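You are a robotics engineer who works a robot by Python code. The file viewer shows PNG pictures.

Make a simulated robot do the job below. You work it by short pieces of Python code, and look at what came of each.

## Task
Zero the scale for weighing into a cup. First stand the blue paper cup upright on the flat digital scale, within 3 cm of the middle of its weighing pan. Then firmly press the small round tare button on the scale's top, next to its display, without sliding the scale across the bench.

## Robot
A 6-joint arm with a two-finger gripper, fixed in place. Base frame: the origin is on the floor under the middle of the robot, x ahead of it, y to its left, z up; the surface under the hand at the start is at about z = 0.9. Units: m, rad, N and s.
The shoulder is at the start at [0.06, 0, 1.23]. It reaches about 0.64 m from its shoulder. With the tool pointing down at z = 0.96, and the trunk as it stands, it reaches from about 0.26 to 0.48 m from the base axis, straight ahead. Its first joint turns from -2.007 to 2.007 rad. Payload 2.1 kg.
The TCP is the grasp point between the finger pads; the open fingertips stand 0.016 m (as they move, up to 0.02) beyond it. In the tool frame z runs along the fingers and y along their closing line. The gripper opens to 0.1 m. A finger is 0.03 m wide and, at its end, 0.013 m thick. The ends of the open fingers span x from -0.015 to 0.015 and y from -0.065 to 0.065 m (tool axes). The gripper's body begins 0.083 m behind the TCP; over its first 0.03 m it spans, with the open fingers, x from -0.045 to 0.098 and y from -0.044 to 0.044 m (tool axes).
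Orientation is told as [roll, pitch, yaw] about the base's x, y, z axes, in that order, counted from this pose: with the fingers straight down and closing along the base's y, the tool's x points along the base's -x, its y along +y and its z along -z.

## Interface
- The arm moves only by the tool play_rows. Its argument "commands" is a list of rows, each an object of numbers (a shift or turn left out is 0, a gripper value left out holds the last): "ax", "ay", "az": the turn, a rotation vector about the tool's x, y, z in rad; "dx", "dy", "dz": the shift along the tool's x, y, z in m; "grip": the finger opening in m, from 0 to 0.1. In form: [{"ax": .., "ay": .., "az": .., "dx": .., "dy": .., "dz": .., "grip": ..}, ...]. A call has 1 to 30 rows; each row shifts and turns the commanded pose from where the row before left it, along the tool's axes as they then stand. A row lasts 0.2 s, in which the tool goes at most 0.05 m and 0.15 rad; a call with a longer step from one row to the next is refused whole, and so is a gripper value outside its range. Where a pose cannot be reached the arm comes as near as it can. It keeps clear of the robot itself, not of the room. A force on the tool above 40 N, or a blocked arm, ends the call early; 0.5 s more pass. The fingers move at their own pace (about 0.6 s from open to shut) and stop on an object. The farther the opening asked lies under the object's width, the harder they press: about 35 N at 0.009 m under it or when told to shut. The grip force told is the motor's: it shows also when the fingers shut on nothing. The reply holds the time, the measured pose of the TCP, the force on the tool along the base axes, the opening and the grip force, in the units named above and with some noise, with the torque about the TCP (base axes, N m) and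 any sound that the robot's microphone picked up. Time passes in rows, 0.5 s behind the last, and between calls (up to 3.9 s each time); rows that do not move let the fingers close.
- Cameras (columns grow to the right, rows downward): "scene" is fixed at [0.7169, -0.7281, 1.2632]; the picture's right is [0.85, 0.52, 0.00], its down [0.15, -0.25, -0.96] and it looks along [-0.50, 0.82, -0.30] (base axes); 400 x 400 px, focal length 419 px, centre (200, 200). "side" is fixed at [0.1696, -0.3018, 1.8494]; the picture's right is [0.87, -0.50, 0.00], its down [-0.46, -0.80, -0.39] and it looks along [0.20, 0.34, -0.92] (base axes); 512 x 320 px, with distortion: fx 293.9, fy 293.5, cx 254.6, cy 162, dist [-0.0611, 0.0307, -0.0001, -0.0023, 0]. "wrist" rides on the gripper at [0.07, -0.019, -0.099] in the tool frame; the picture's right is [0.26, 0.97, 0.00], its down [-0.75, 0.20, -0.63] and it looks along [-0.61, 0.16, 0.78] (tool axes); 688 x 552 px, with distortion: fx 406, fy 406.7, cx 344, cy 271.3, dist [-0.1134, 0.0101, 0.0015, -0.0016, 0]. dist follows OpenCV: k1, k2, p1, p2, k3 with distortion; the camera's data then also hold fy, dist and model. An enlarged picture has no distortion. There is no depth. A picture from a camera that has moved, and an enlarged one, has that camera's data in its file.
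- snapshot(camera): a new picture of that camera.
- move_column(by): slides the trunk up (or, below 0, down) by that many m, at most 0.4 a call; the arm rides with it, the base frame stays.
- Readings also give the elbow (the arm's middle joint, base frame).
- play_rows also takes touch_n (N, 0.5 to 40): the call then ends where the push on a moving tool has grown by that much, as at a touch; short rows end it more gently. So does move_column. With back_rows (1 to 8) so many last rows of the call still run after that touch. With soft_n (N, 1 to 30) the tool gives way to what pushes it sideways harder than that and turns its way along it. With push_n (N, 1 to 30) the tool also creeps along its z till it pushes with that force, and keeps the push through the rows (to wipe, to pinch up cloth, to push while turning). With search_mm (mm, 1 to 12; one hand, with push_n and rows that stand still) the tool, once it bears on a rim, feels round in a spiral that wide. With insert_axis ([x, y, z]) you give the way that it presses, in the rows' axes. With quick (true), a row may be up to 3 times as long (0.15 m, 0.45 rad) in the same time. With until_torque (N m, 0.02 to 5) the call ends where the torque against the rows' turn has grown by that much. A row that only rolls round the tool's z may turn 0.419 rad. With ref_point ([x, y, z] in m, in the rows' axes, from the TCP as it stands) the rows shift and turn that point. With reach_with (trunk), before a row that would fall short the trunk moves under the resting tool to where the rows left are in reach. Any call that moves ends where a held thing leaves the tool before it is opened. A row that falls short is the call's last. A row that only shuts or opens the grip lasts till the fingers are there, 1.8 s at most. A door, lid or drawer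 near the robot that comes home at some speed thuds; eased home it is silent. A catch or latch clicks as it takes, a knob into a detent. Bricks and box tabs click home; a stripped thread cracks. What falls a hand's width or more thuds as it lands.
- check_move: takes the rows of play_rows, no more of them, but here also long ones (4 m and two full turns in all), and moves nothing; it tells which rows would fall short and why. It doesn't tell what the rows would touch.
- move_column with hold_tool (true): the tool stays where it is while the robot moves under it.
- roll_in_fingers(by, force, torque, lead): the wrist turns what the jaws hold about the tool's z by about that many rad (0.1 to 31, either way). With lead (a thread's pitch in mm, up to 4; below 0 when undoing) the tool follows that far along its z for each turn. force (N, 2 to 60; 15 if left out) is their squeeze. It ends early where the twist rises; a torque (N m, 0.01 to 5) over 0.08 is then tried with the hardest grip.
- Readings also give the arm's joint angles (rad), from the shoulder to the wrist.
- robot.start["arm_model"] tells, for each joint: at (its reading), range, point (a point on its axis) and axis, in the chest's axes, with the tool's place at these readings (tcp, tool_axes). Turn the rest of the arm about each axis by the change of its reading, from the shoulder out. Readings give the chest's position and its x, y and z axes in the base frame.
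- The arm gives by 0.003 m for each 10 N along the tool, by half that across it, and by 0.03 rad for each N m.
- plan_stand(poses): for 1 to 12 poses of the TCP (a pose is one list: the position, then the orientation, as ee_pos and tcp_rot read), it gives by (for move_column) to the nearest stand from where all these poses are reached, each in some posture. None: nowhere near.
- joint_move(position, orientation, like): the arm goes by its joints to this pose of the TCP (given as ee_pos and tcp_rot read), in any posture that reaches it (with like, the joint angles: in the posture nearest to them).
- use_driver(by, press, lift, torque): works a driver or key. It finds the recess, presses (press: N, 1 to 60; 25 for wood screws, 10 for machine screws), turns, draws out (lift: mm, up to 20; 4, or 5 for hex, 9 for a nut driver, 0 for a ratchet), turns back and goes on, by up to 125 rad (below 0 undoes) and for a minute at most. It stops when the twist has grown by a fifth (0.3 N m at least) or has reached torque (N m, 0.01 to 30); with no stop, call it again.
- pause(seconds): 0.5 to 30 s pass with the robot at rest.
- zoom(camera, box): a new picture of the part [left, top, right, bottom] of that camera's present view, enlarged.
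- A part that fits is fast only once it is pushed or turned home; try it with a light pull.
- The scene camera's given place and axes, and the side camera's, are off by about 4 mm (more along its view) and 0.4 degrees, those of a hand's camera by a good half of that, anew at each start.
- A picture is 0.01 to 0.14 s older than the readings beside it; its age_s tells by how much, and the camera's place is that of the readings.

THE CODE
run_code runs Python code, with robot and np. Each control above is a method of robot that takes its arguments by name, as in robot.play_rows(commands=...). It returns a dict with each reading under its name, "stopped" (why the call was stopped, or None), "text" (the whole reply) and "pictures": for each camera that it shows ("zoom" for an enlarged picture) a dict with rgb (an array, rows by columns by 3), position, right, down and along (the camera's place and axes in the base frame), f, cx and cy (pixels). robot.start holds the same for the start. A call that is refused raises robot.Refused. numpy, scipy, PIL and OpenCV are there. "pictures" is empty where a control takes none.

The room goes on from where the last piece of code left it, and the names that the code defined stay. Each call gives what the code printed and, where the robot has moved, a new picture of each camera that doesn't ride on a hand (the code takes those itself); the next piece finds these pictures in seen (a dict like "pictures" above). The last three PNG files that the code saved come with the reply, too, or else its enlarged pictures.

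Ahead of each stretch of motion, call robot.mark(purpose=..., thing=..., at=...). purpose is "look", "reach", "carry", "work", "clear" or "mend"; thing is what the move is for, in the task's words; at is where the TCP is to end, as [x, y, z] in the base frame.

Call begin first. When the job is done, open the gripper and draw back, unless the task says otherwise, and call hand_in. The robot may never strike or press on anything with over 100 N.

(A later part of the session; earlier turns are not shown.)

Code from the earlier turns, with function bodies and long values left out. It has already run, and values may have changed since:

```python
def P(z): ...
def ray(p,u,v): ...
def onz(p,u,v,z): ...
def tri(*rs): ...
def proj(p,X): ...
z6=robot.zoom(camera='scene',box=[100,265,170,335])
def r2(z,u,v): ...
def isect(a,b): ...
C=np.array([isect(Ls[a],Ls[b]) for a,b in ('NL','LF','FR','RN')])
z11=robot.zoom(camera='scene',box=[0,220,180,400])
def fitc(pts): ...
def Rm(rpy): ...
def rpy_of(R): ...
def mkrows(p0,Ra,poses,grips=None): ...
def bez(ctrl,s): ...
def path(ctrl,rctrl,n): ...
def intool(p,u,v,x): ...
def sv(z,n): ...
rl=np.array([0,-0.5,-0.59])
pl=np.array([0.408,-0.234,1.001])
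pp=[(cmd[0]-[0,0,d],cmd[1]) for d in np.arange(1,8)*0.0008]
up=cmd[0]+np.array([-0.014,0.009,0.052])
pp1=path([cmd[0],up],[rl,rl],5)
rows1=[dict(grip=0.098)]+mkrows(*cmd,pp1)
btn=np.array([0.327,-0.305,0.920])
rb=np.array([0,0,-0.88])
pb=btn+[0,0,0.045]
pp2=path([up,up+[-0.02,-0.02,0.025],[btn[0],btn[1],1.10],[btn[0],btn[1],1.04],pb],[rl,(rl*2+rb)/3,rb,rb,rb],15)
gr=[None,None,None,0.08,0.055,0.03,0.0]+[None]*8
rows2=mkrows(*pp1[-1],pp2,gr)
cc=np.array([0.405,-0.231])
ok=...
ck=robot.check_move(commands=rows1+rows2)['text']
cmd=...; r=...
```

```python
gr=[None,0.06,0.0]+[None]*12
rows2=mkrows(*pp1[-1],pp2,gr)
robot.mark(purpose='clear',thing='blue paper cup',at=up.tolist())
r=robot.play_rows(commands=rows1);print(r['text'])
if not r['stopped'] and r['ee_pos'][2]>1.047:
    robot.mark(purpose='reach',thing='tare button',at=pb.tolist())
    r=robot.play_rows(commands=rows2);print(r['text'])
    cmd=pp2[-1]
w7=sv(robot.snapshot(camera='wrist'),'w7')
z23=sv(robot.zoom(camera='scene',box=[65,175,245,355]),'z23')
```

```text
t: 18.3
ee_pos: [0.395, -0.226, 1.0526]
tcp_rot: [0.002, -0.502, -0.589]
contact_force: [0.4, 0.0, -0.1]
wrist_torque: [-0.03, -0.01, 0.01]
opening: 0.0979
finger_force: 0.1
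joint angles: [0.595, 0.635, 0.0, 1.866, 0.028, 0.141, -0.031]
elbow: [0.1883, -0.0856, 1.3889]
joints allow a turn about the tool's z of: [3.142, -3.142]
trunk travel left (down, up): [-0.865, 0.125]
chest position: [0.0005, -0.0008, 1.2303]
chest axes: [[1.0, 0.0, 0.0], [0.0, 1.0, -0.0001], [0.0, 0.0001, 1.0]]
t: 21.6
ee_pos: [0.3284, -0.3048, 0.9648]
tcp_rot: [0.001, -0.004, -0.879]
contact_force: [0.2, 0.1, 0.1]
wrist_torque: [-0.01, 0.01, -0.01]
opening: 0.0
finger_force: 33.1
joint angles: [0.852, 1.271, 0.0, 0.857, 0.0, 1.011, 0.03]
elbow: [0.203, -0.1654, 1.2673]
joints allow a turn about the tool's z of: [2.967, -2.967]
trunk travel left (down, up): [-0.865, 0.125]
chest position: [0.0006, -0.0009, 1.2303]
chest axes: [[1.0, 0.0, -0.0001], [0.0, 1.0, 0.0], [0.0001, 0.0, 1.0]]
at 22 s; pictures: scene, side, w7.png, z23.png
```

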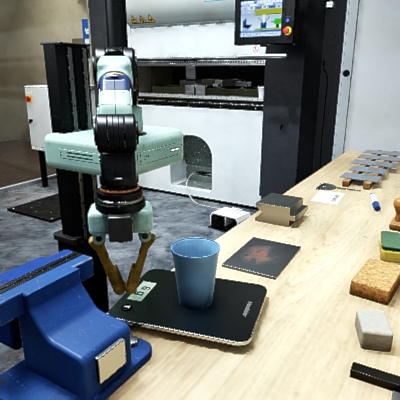

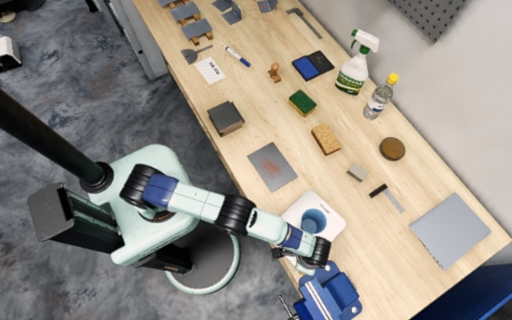

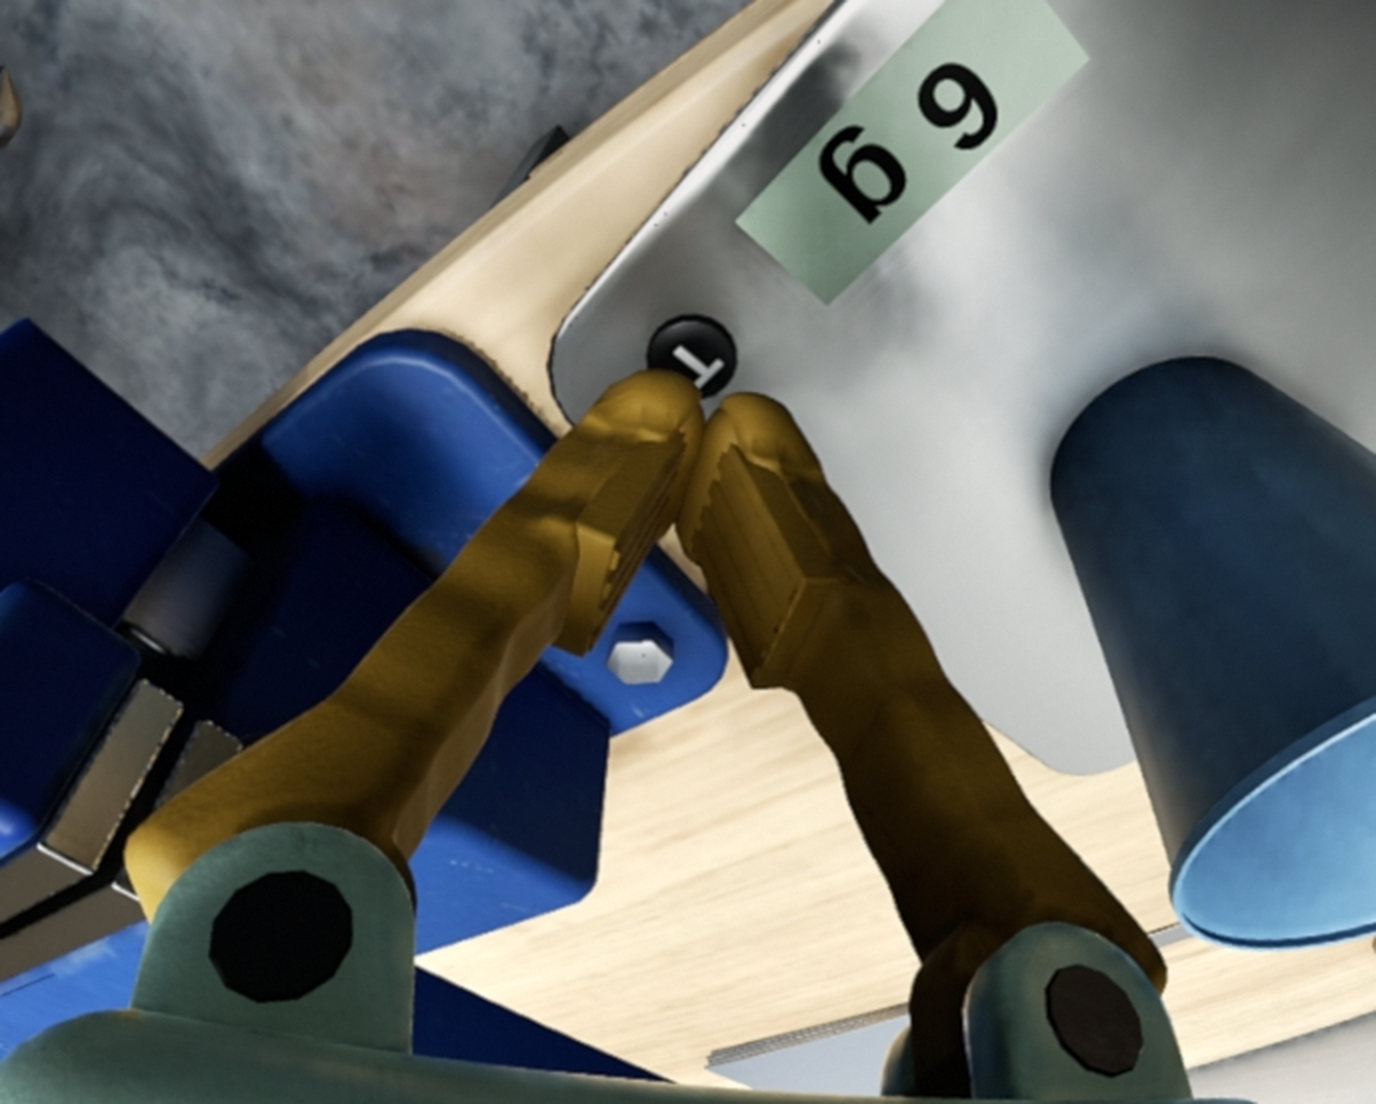

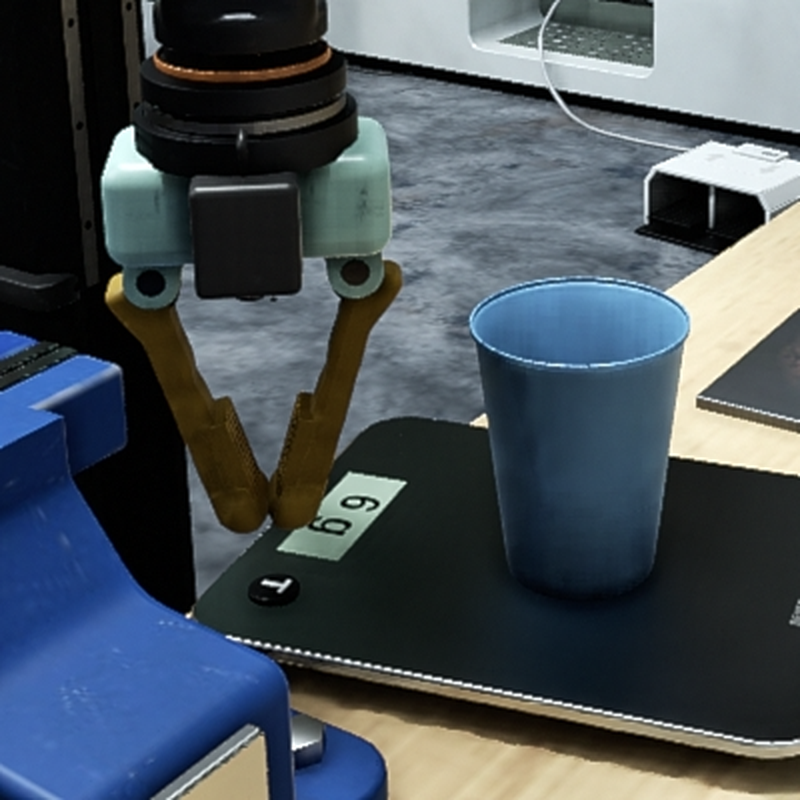

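```python
Rt=Rm(r['tcp_rot']);pt=np.array(r['ee_pos'])
b,e=tri(r2(w7,692,359),r2(z6,304,481));print(b,e,Rt.T@(b-pt))
print(tri(r2(w7,828,306),r2(z6,471,413)),tri(r2(w7,735,221),r2(z6,312,385)))
print('tips scene',proj(P(z23),[pt+Rt@[0,0,.018],pt+Rt@[-.015,0,.012],pt+Rt@[0,0,.047]])*2)
print('tips wrist',proj(P(w7),[pt+Rt@[.015,0,.012],pt+Rt@[-.015,0,.012],pt+Rt@[0,0,.047]])*2)
v,e=tri(r2(w7,97,872),r2(z11,333,142));print('vice',v,e,Rt.T@(v-pt))
print('cup base',fitc([onz(P(z23),u/2,v/2,.916) for u,v in [(507,567),(530,590),(580,600),(630,592),(655,568)]]))
z24=sv(robot.zoom(camera='scene',box=[93,260,163,330]),'z24')
z25=sv(robot.zoom(camera='wrist',box=[270,135,420,275]),'z25')
z26=sv(robot.zoom(camera='side',box=[262,186,362,296]),'z26')
```

```text
[ 0.3274 -0.3036  0.9166] [0.00012299516887094133, 0.00012299516887084505] [ 0.0017 -0.      0.0482]
(array([ 0.3339, -0.2762,  0.915 ]), [6.622182739821838e-06, 6.622182739891034e-06]) (array([ 0.31  , -0.2818,  0.9149]), [6.129104460415394e-05, 6.12910446042323e-05])
tips scene [[268.6294 511.3864]
 [266.6285 517.4852]
 [273.1431 586.7764]]
tips wrist [[716.4577 388.7513]
 [668.8262 536.9766]
 [690.5355 369.4502]]
vice [ 0.2943 -0.3628  1.023 ] [0.0012416834478779079, 0.0012416834478780642] [-0.0231 -0.0632 -0.0582]
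cup base (array([ 0.4081, -0.2321,  0.0267]), np.float64(0.0004566839607007718))
at 22 s; pictures: z24.png, z25.png, z26.png
```

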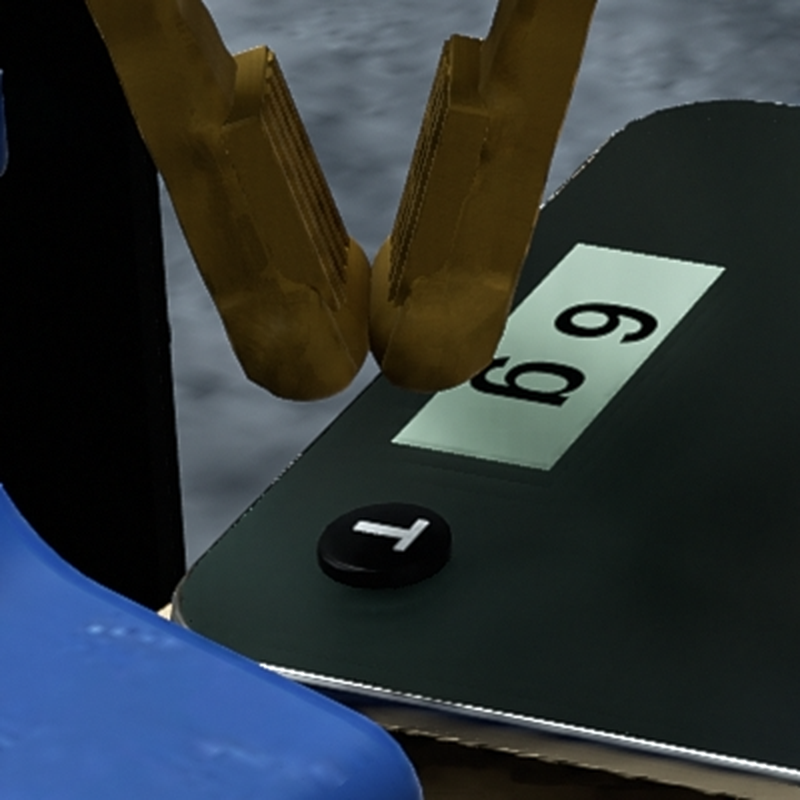

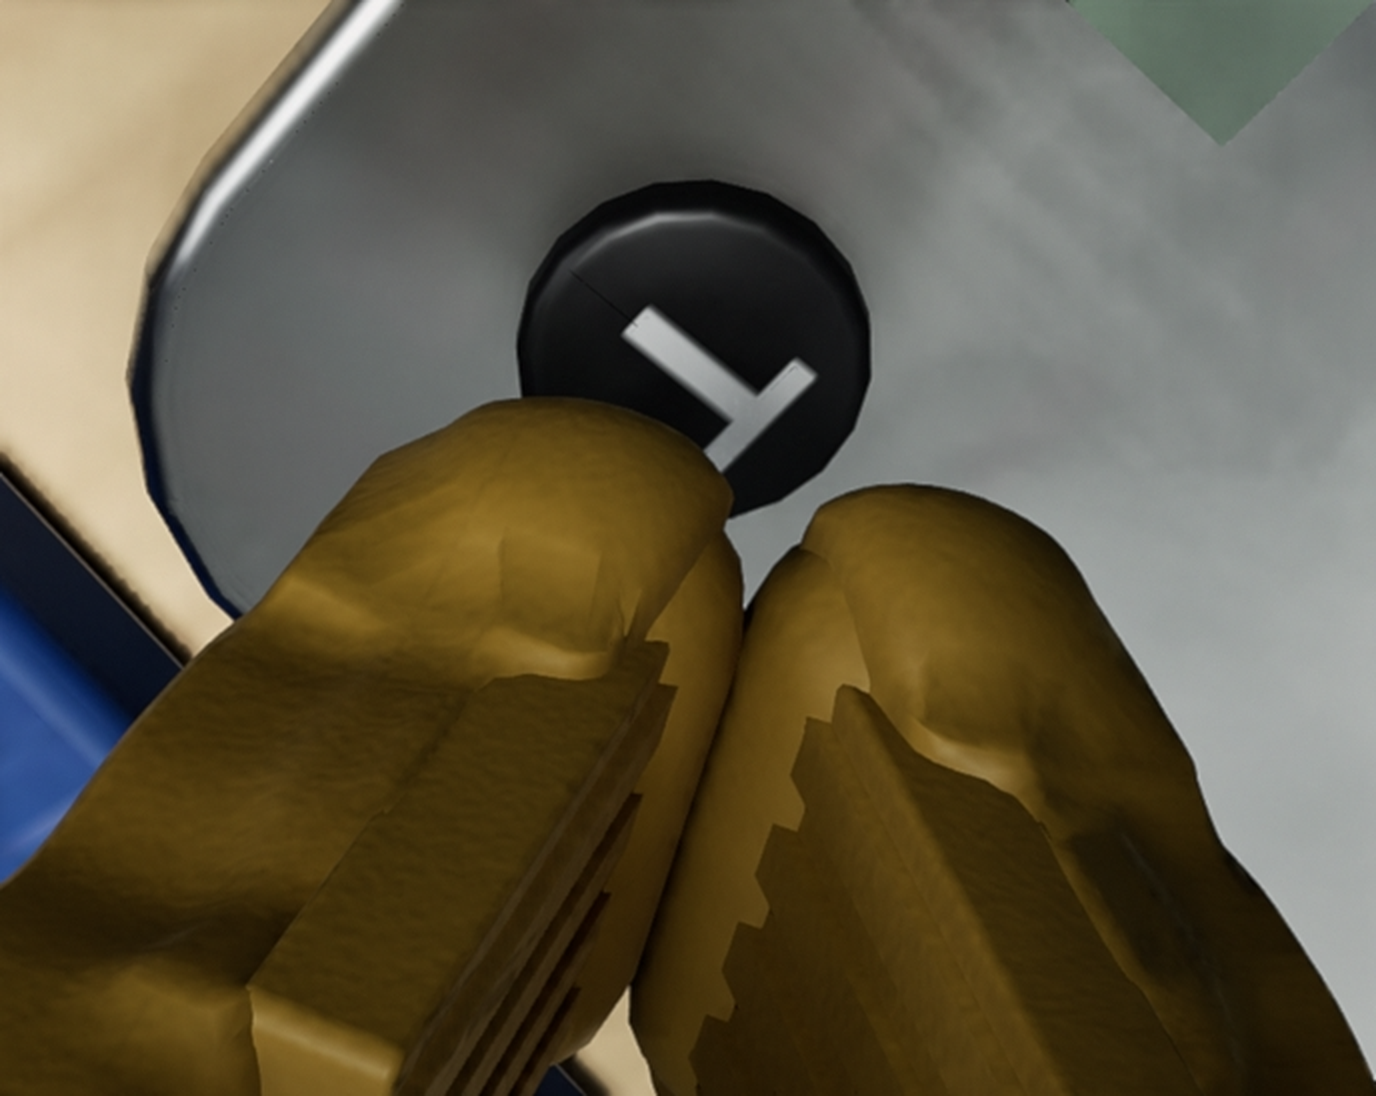

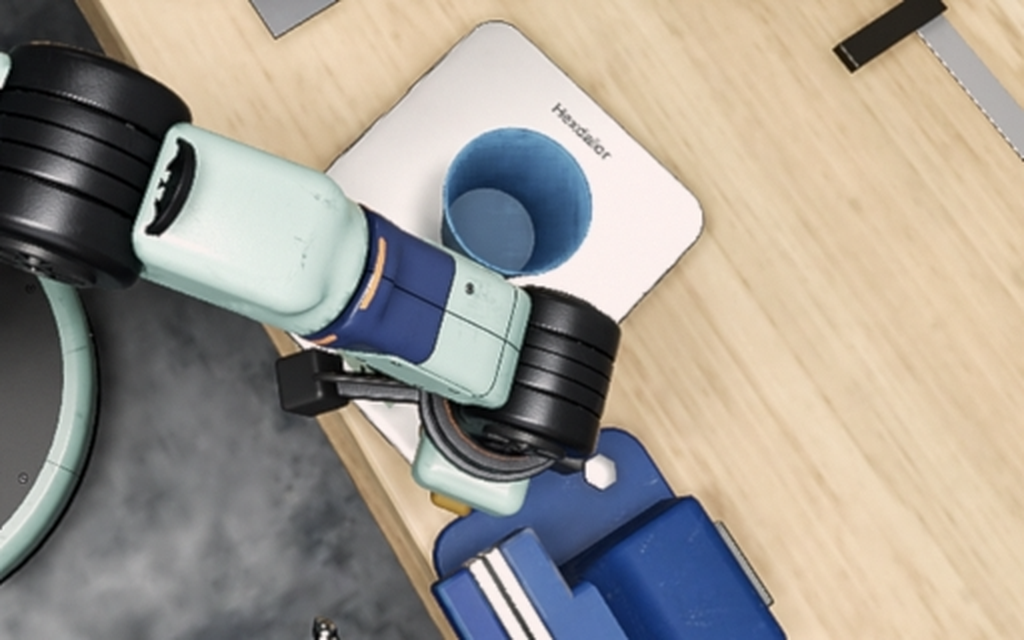

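```python
robot.mark(purpose='work',thing='tare button',at=[0.3274,-0.3036,0.935])
rows=[dict(dz=d,dx=0.00025) for d in (0.004,0.005,0.005,0.005,0.004,0.002)]+[dict(dz=0.0008) for _ in range(15)]+[dict(dz=0.0),dict(dz=-0.005),dict(dz=-0.012),dict(dz=-0.018)]
ck=robot.check_move(commands=rows)['text'];print(ck)
if 'every row is in reach' in ck:
    r=robot.play_rows(commands=rows,touch_n=9,back_rows=4);print(r['text'])
    w8=sv(robot.snapshot(camera='wrist'),'w8')
    z27=sv(robot.zoom(camera='scene',box=[65,175,245,355]),'z27')
```

```text
every row is in reach
t: 27.1
ee_pos: [0.327, -0.3047, 0.9713]
tcp_rot: [0.001, -0.009, -0.882]
contact_force: [0.1, 0.0, -0.3]
wrist_torque: [0.0, -0.03, -0.04]
opening: 0.0
finger_force: 32.9
joint angles: [0.852, 1.244, 0.0, 0.885, 0.0, 1.005, 0.03]
elbow: [0.2013, -0.1643, 1.2705]
joints allow a turn about the tool's z of: [2.967, -2.967]
a touch in row 19; it went on from row 22
trunk travel left (down, up): [-0.865, 0.125]
chest position: [0.0003, -0.0007, 1.2303]
chest axes: [[1.0, 0.0, 0.0002], [0.0, 1.0, -0.0002], [-0.0002, 0.0002, 1.0]]
heard: click
at 27 s; pictures: scene, side, w8.png, z27.png
```

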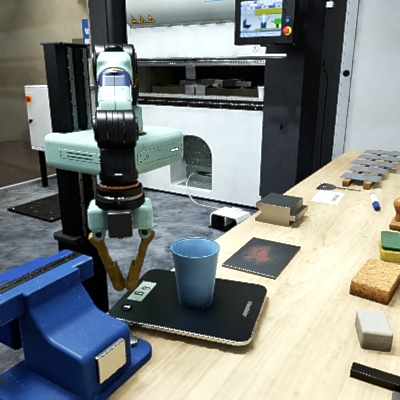

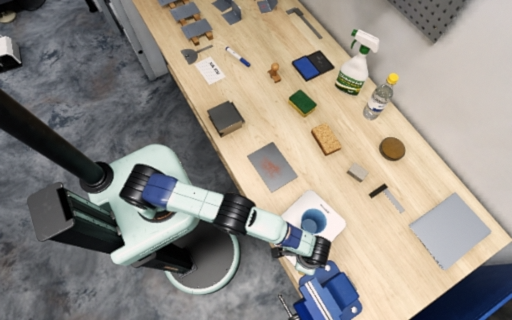

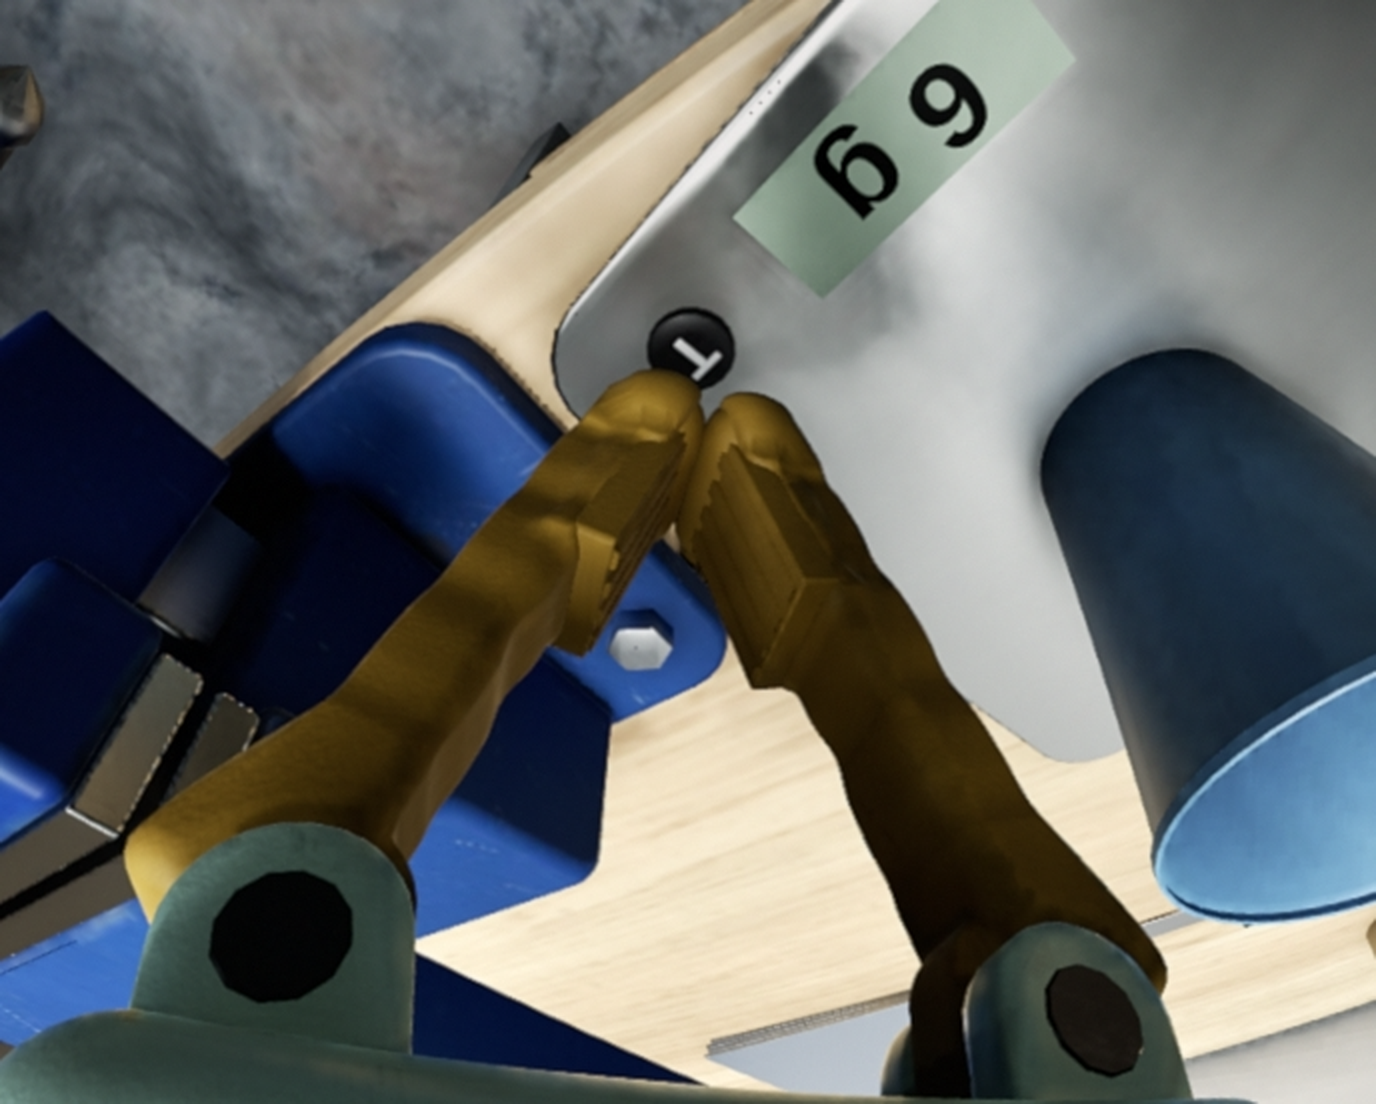

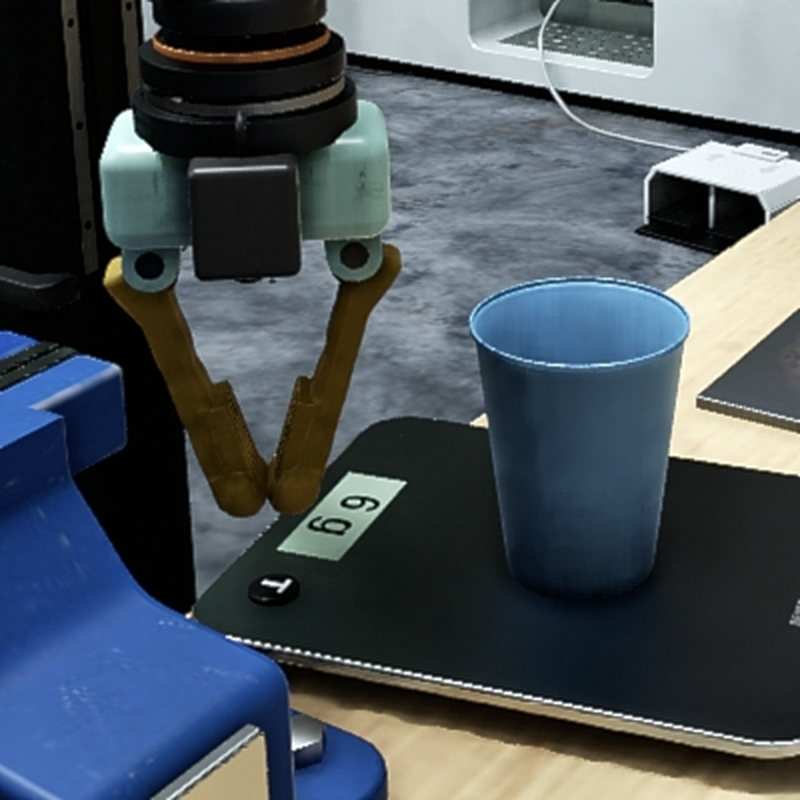

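```python
r=robot.pause(seconds=2);print(r['text'])
z28=sv(robot.zoom(camera='scene',box=[65,175,245,355]),'z28')
```

```text
t: 29.1
ee_pos: [0.3269, -0.3044, 0.9698]
tcp_rot: [0.0, -0.004, -0.879]
contact_force: [0.6, -0.6, -0.4]
mean force: [0.13, 0.01, -0.19]
wrist_torque: [-0.02, 0.0, 0.0]
opening: 0.0
finger_force: 33.0
joint angles: [0.852, 1.248, 0.0, 0.881, 0.0, 1.007, 0.03]
elbow: [0.2054, -0.1656, 1.2737]
trunk travel left (down, up): [-0.865, 0.125]
chest position: [0.0005, -0.0009, 1.2303]
chest axes: [[1.0, 0.0, 0.0], [0.0, 1.0, 0.0], [0.0, 0.0, 1.0]]
at 29 s; pictures: scene, side, z28.png
```

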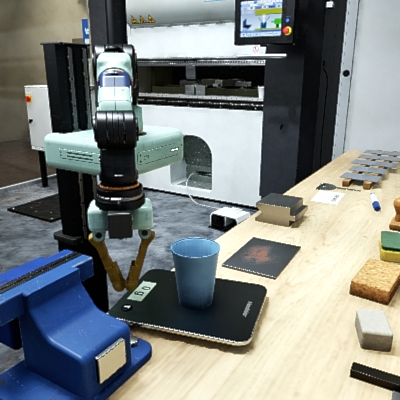

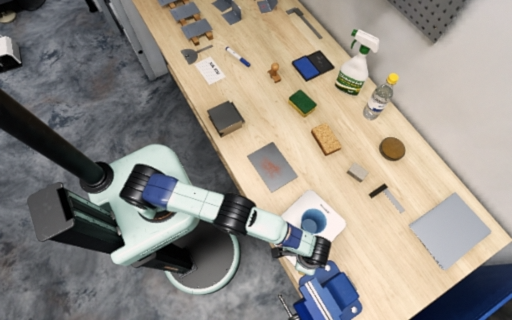

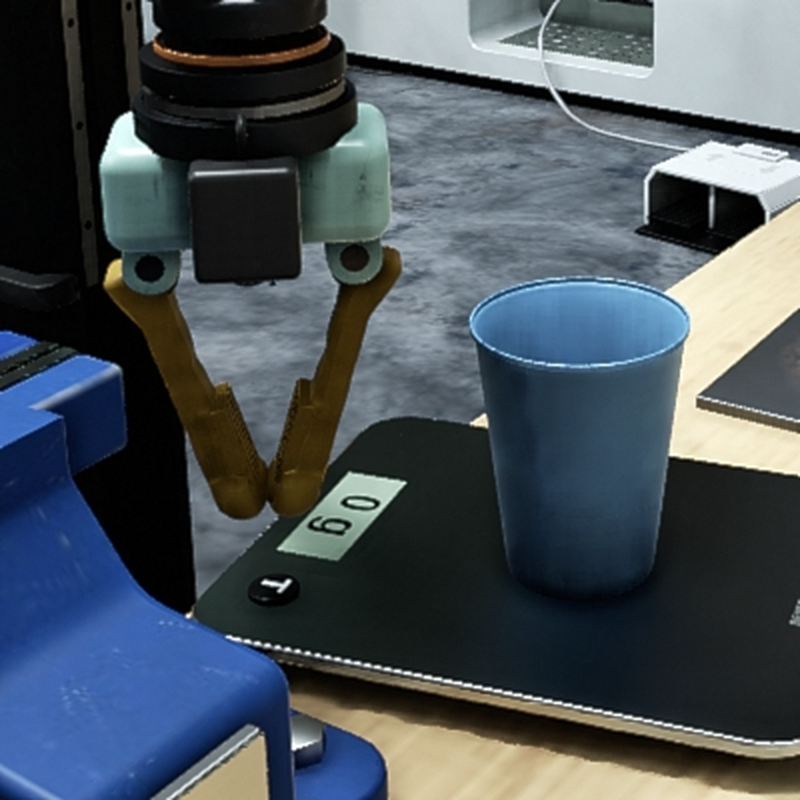

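```python
p=np.array(r['ee_pos']); pe=np.array([0.295,-0.27,1.13])
pp=path([p,p+[0,0,0.11],pe],[rb,rb],9)
gr=[0.1 if q[2]>1.07 else None for q,_ in pp]
rows=mkrows(p,Rm(rb),pp,gr)+[dict(dz=0.0)]
ck=robot.check_move(commands=rows)['text'];print(ck,gr)
if 'every row is in reach' in ck:
    robot.mark(purpose='clear',thing='tare button',at=pe.tolist())
    r=robot.play_rows(commands=rows);print(r['text'])
z29=sv(robot.zoom(camera='side',box=[262,186,352,276]),'z29')
z30=sv(robot.zoom(camera='scene',box=[105,185,275,355]),'z30')
cb=onz(P(z26),492/2,229/2,.921)[:2];print(cb,C.mean(0),np.linalg.norm(cb-C.mean(0)))
```

```text
every row is in reach [None, None, None, None, 0.1, 0.1, 0.1, 0.1, 0.1]
t: 31.2
ee_pos: [0.2949, -0.2688, 1.1288]
tcp_rot: [0.001, -0.004, -0.88]
contact_force: [0.0, -0.5, 0.2]
wrist_torque: [0.03, -0.02, -0.03]
opening: 0.0995
finger_force: 0.0
joint angles: [0.853, 0.649, 0.0, 1.248, -0.002, 1.243, 0.028]
elbow: [0.1636, -0.1173, 1.3845]
joints allow a turn about the tool's z of: [2.967, -2.967]
trunk travel left (down, up): [-0.865, 0.125]
chest position: [0.0004, -0.0007, 1.2303]
chest axes: [[1.0, 0.0, 0.0001], [0.0, 1.0, -0.0002], [-0.0001, 0.0002, 1.0]]
[ 0.4068 -0.2369] [ 0.3949 -0.2376] 0.011923046294378415
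at 31 s; pictures: scene, side, z29.png, z30.png
```

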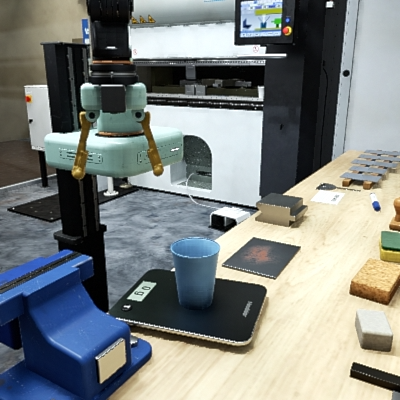

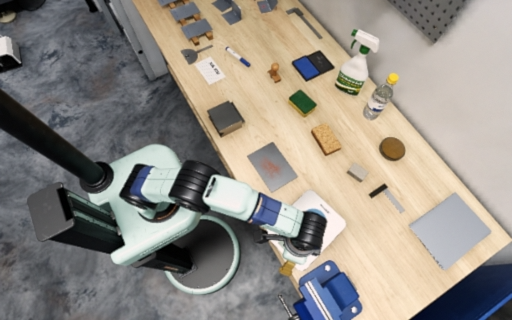

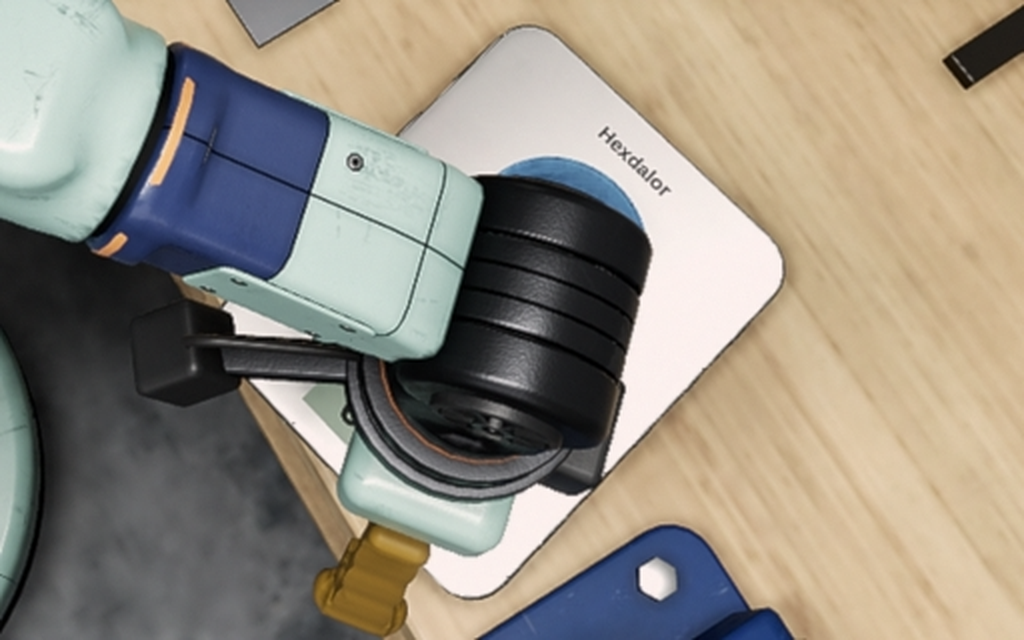

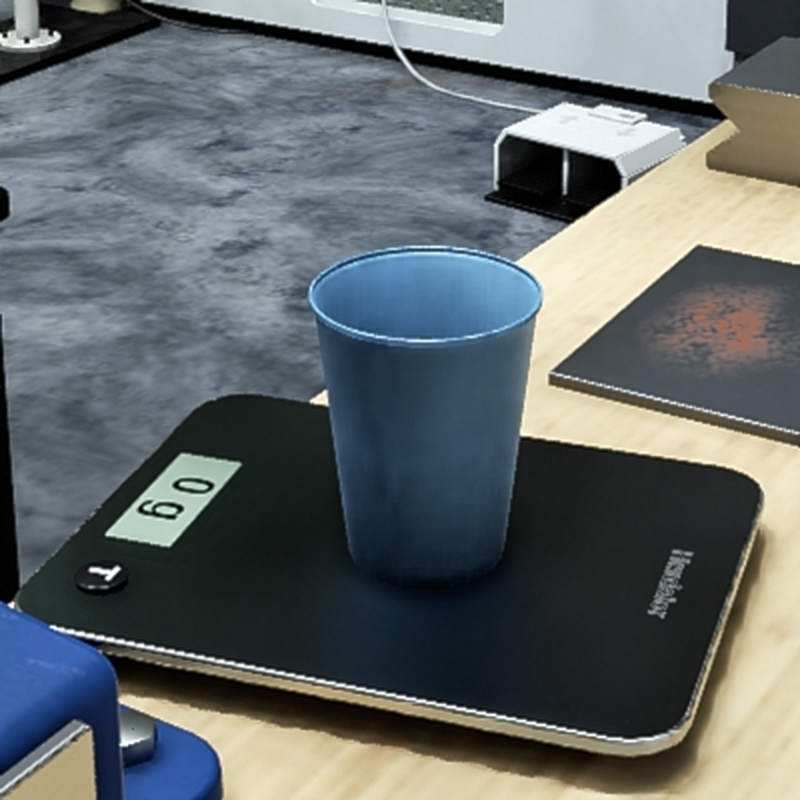

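Request:
hand_in()

```text
Handed in.
```

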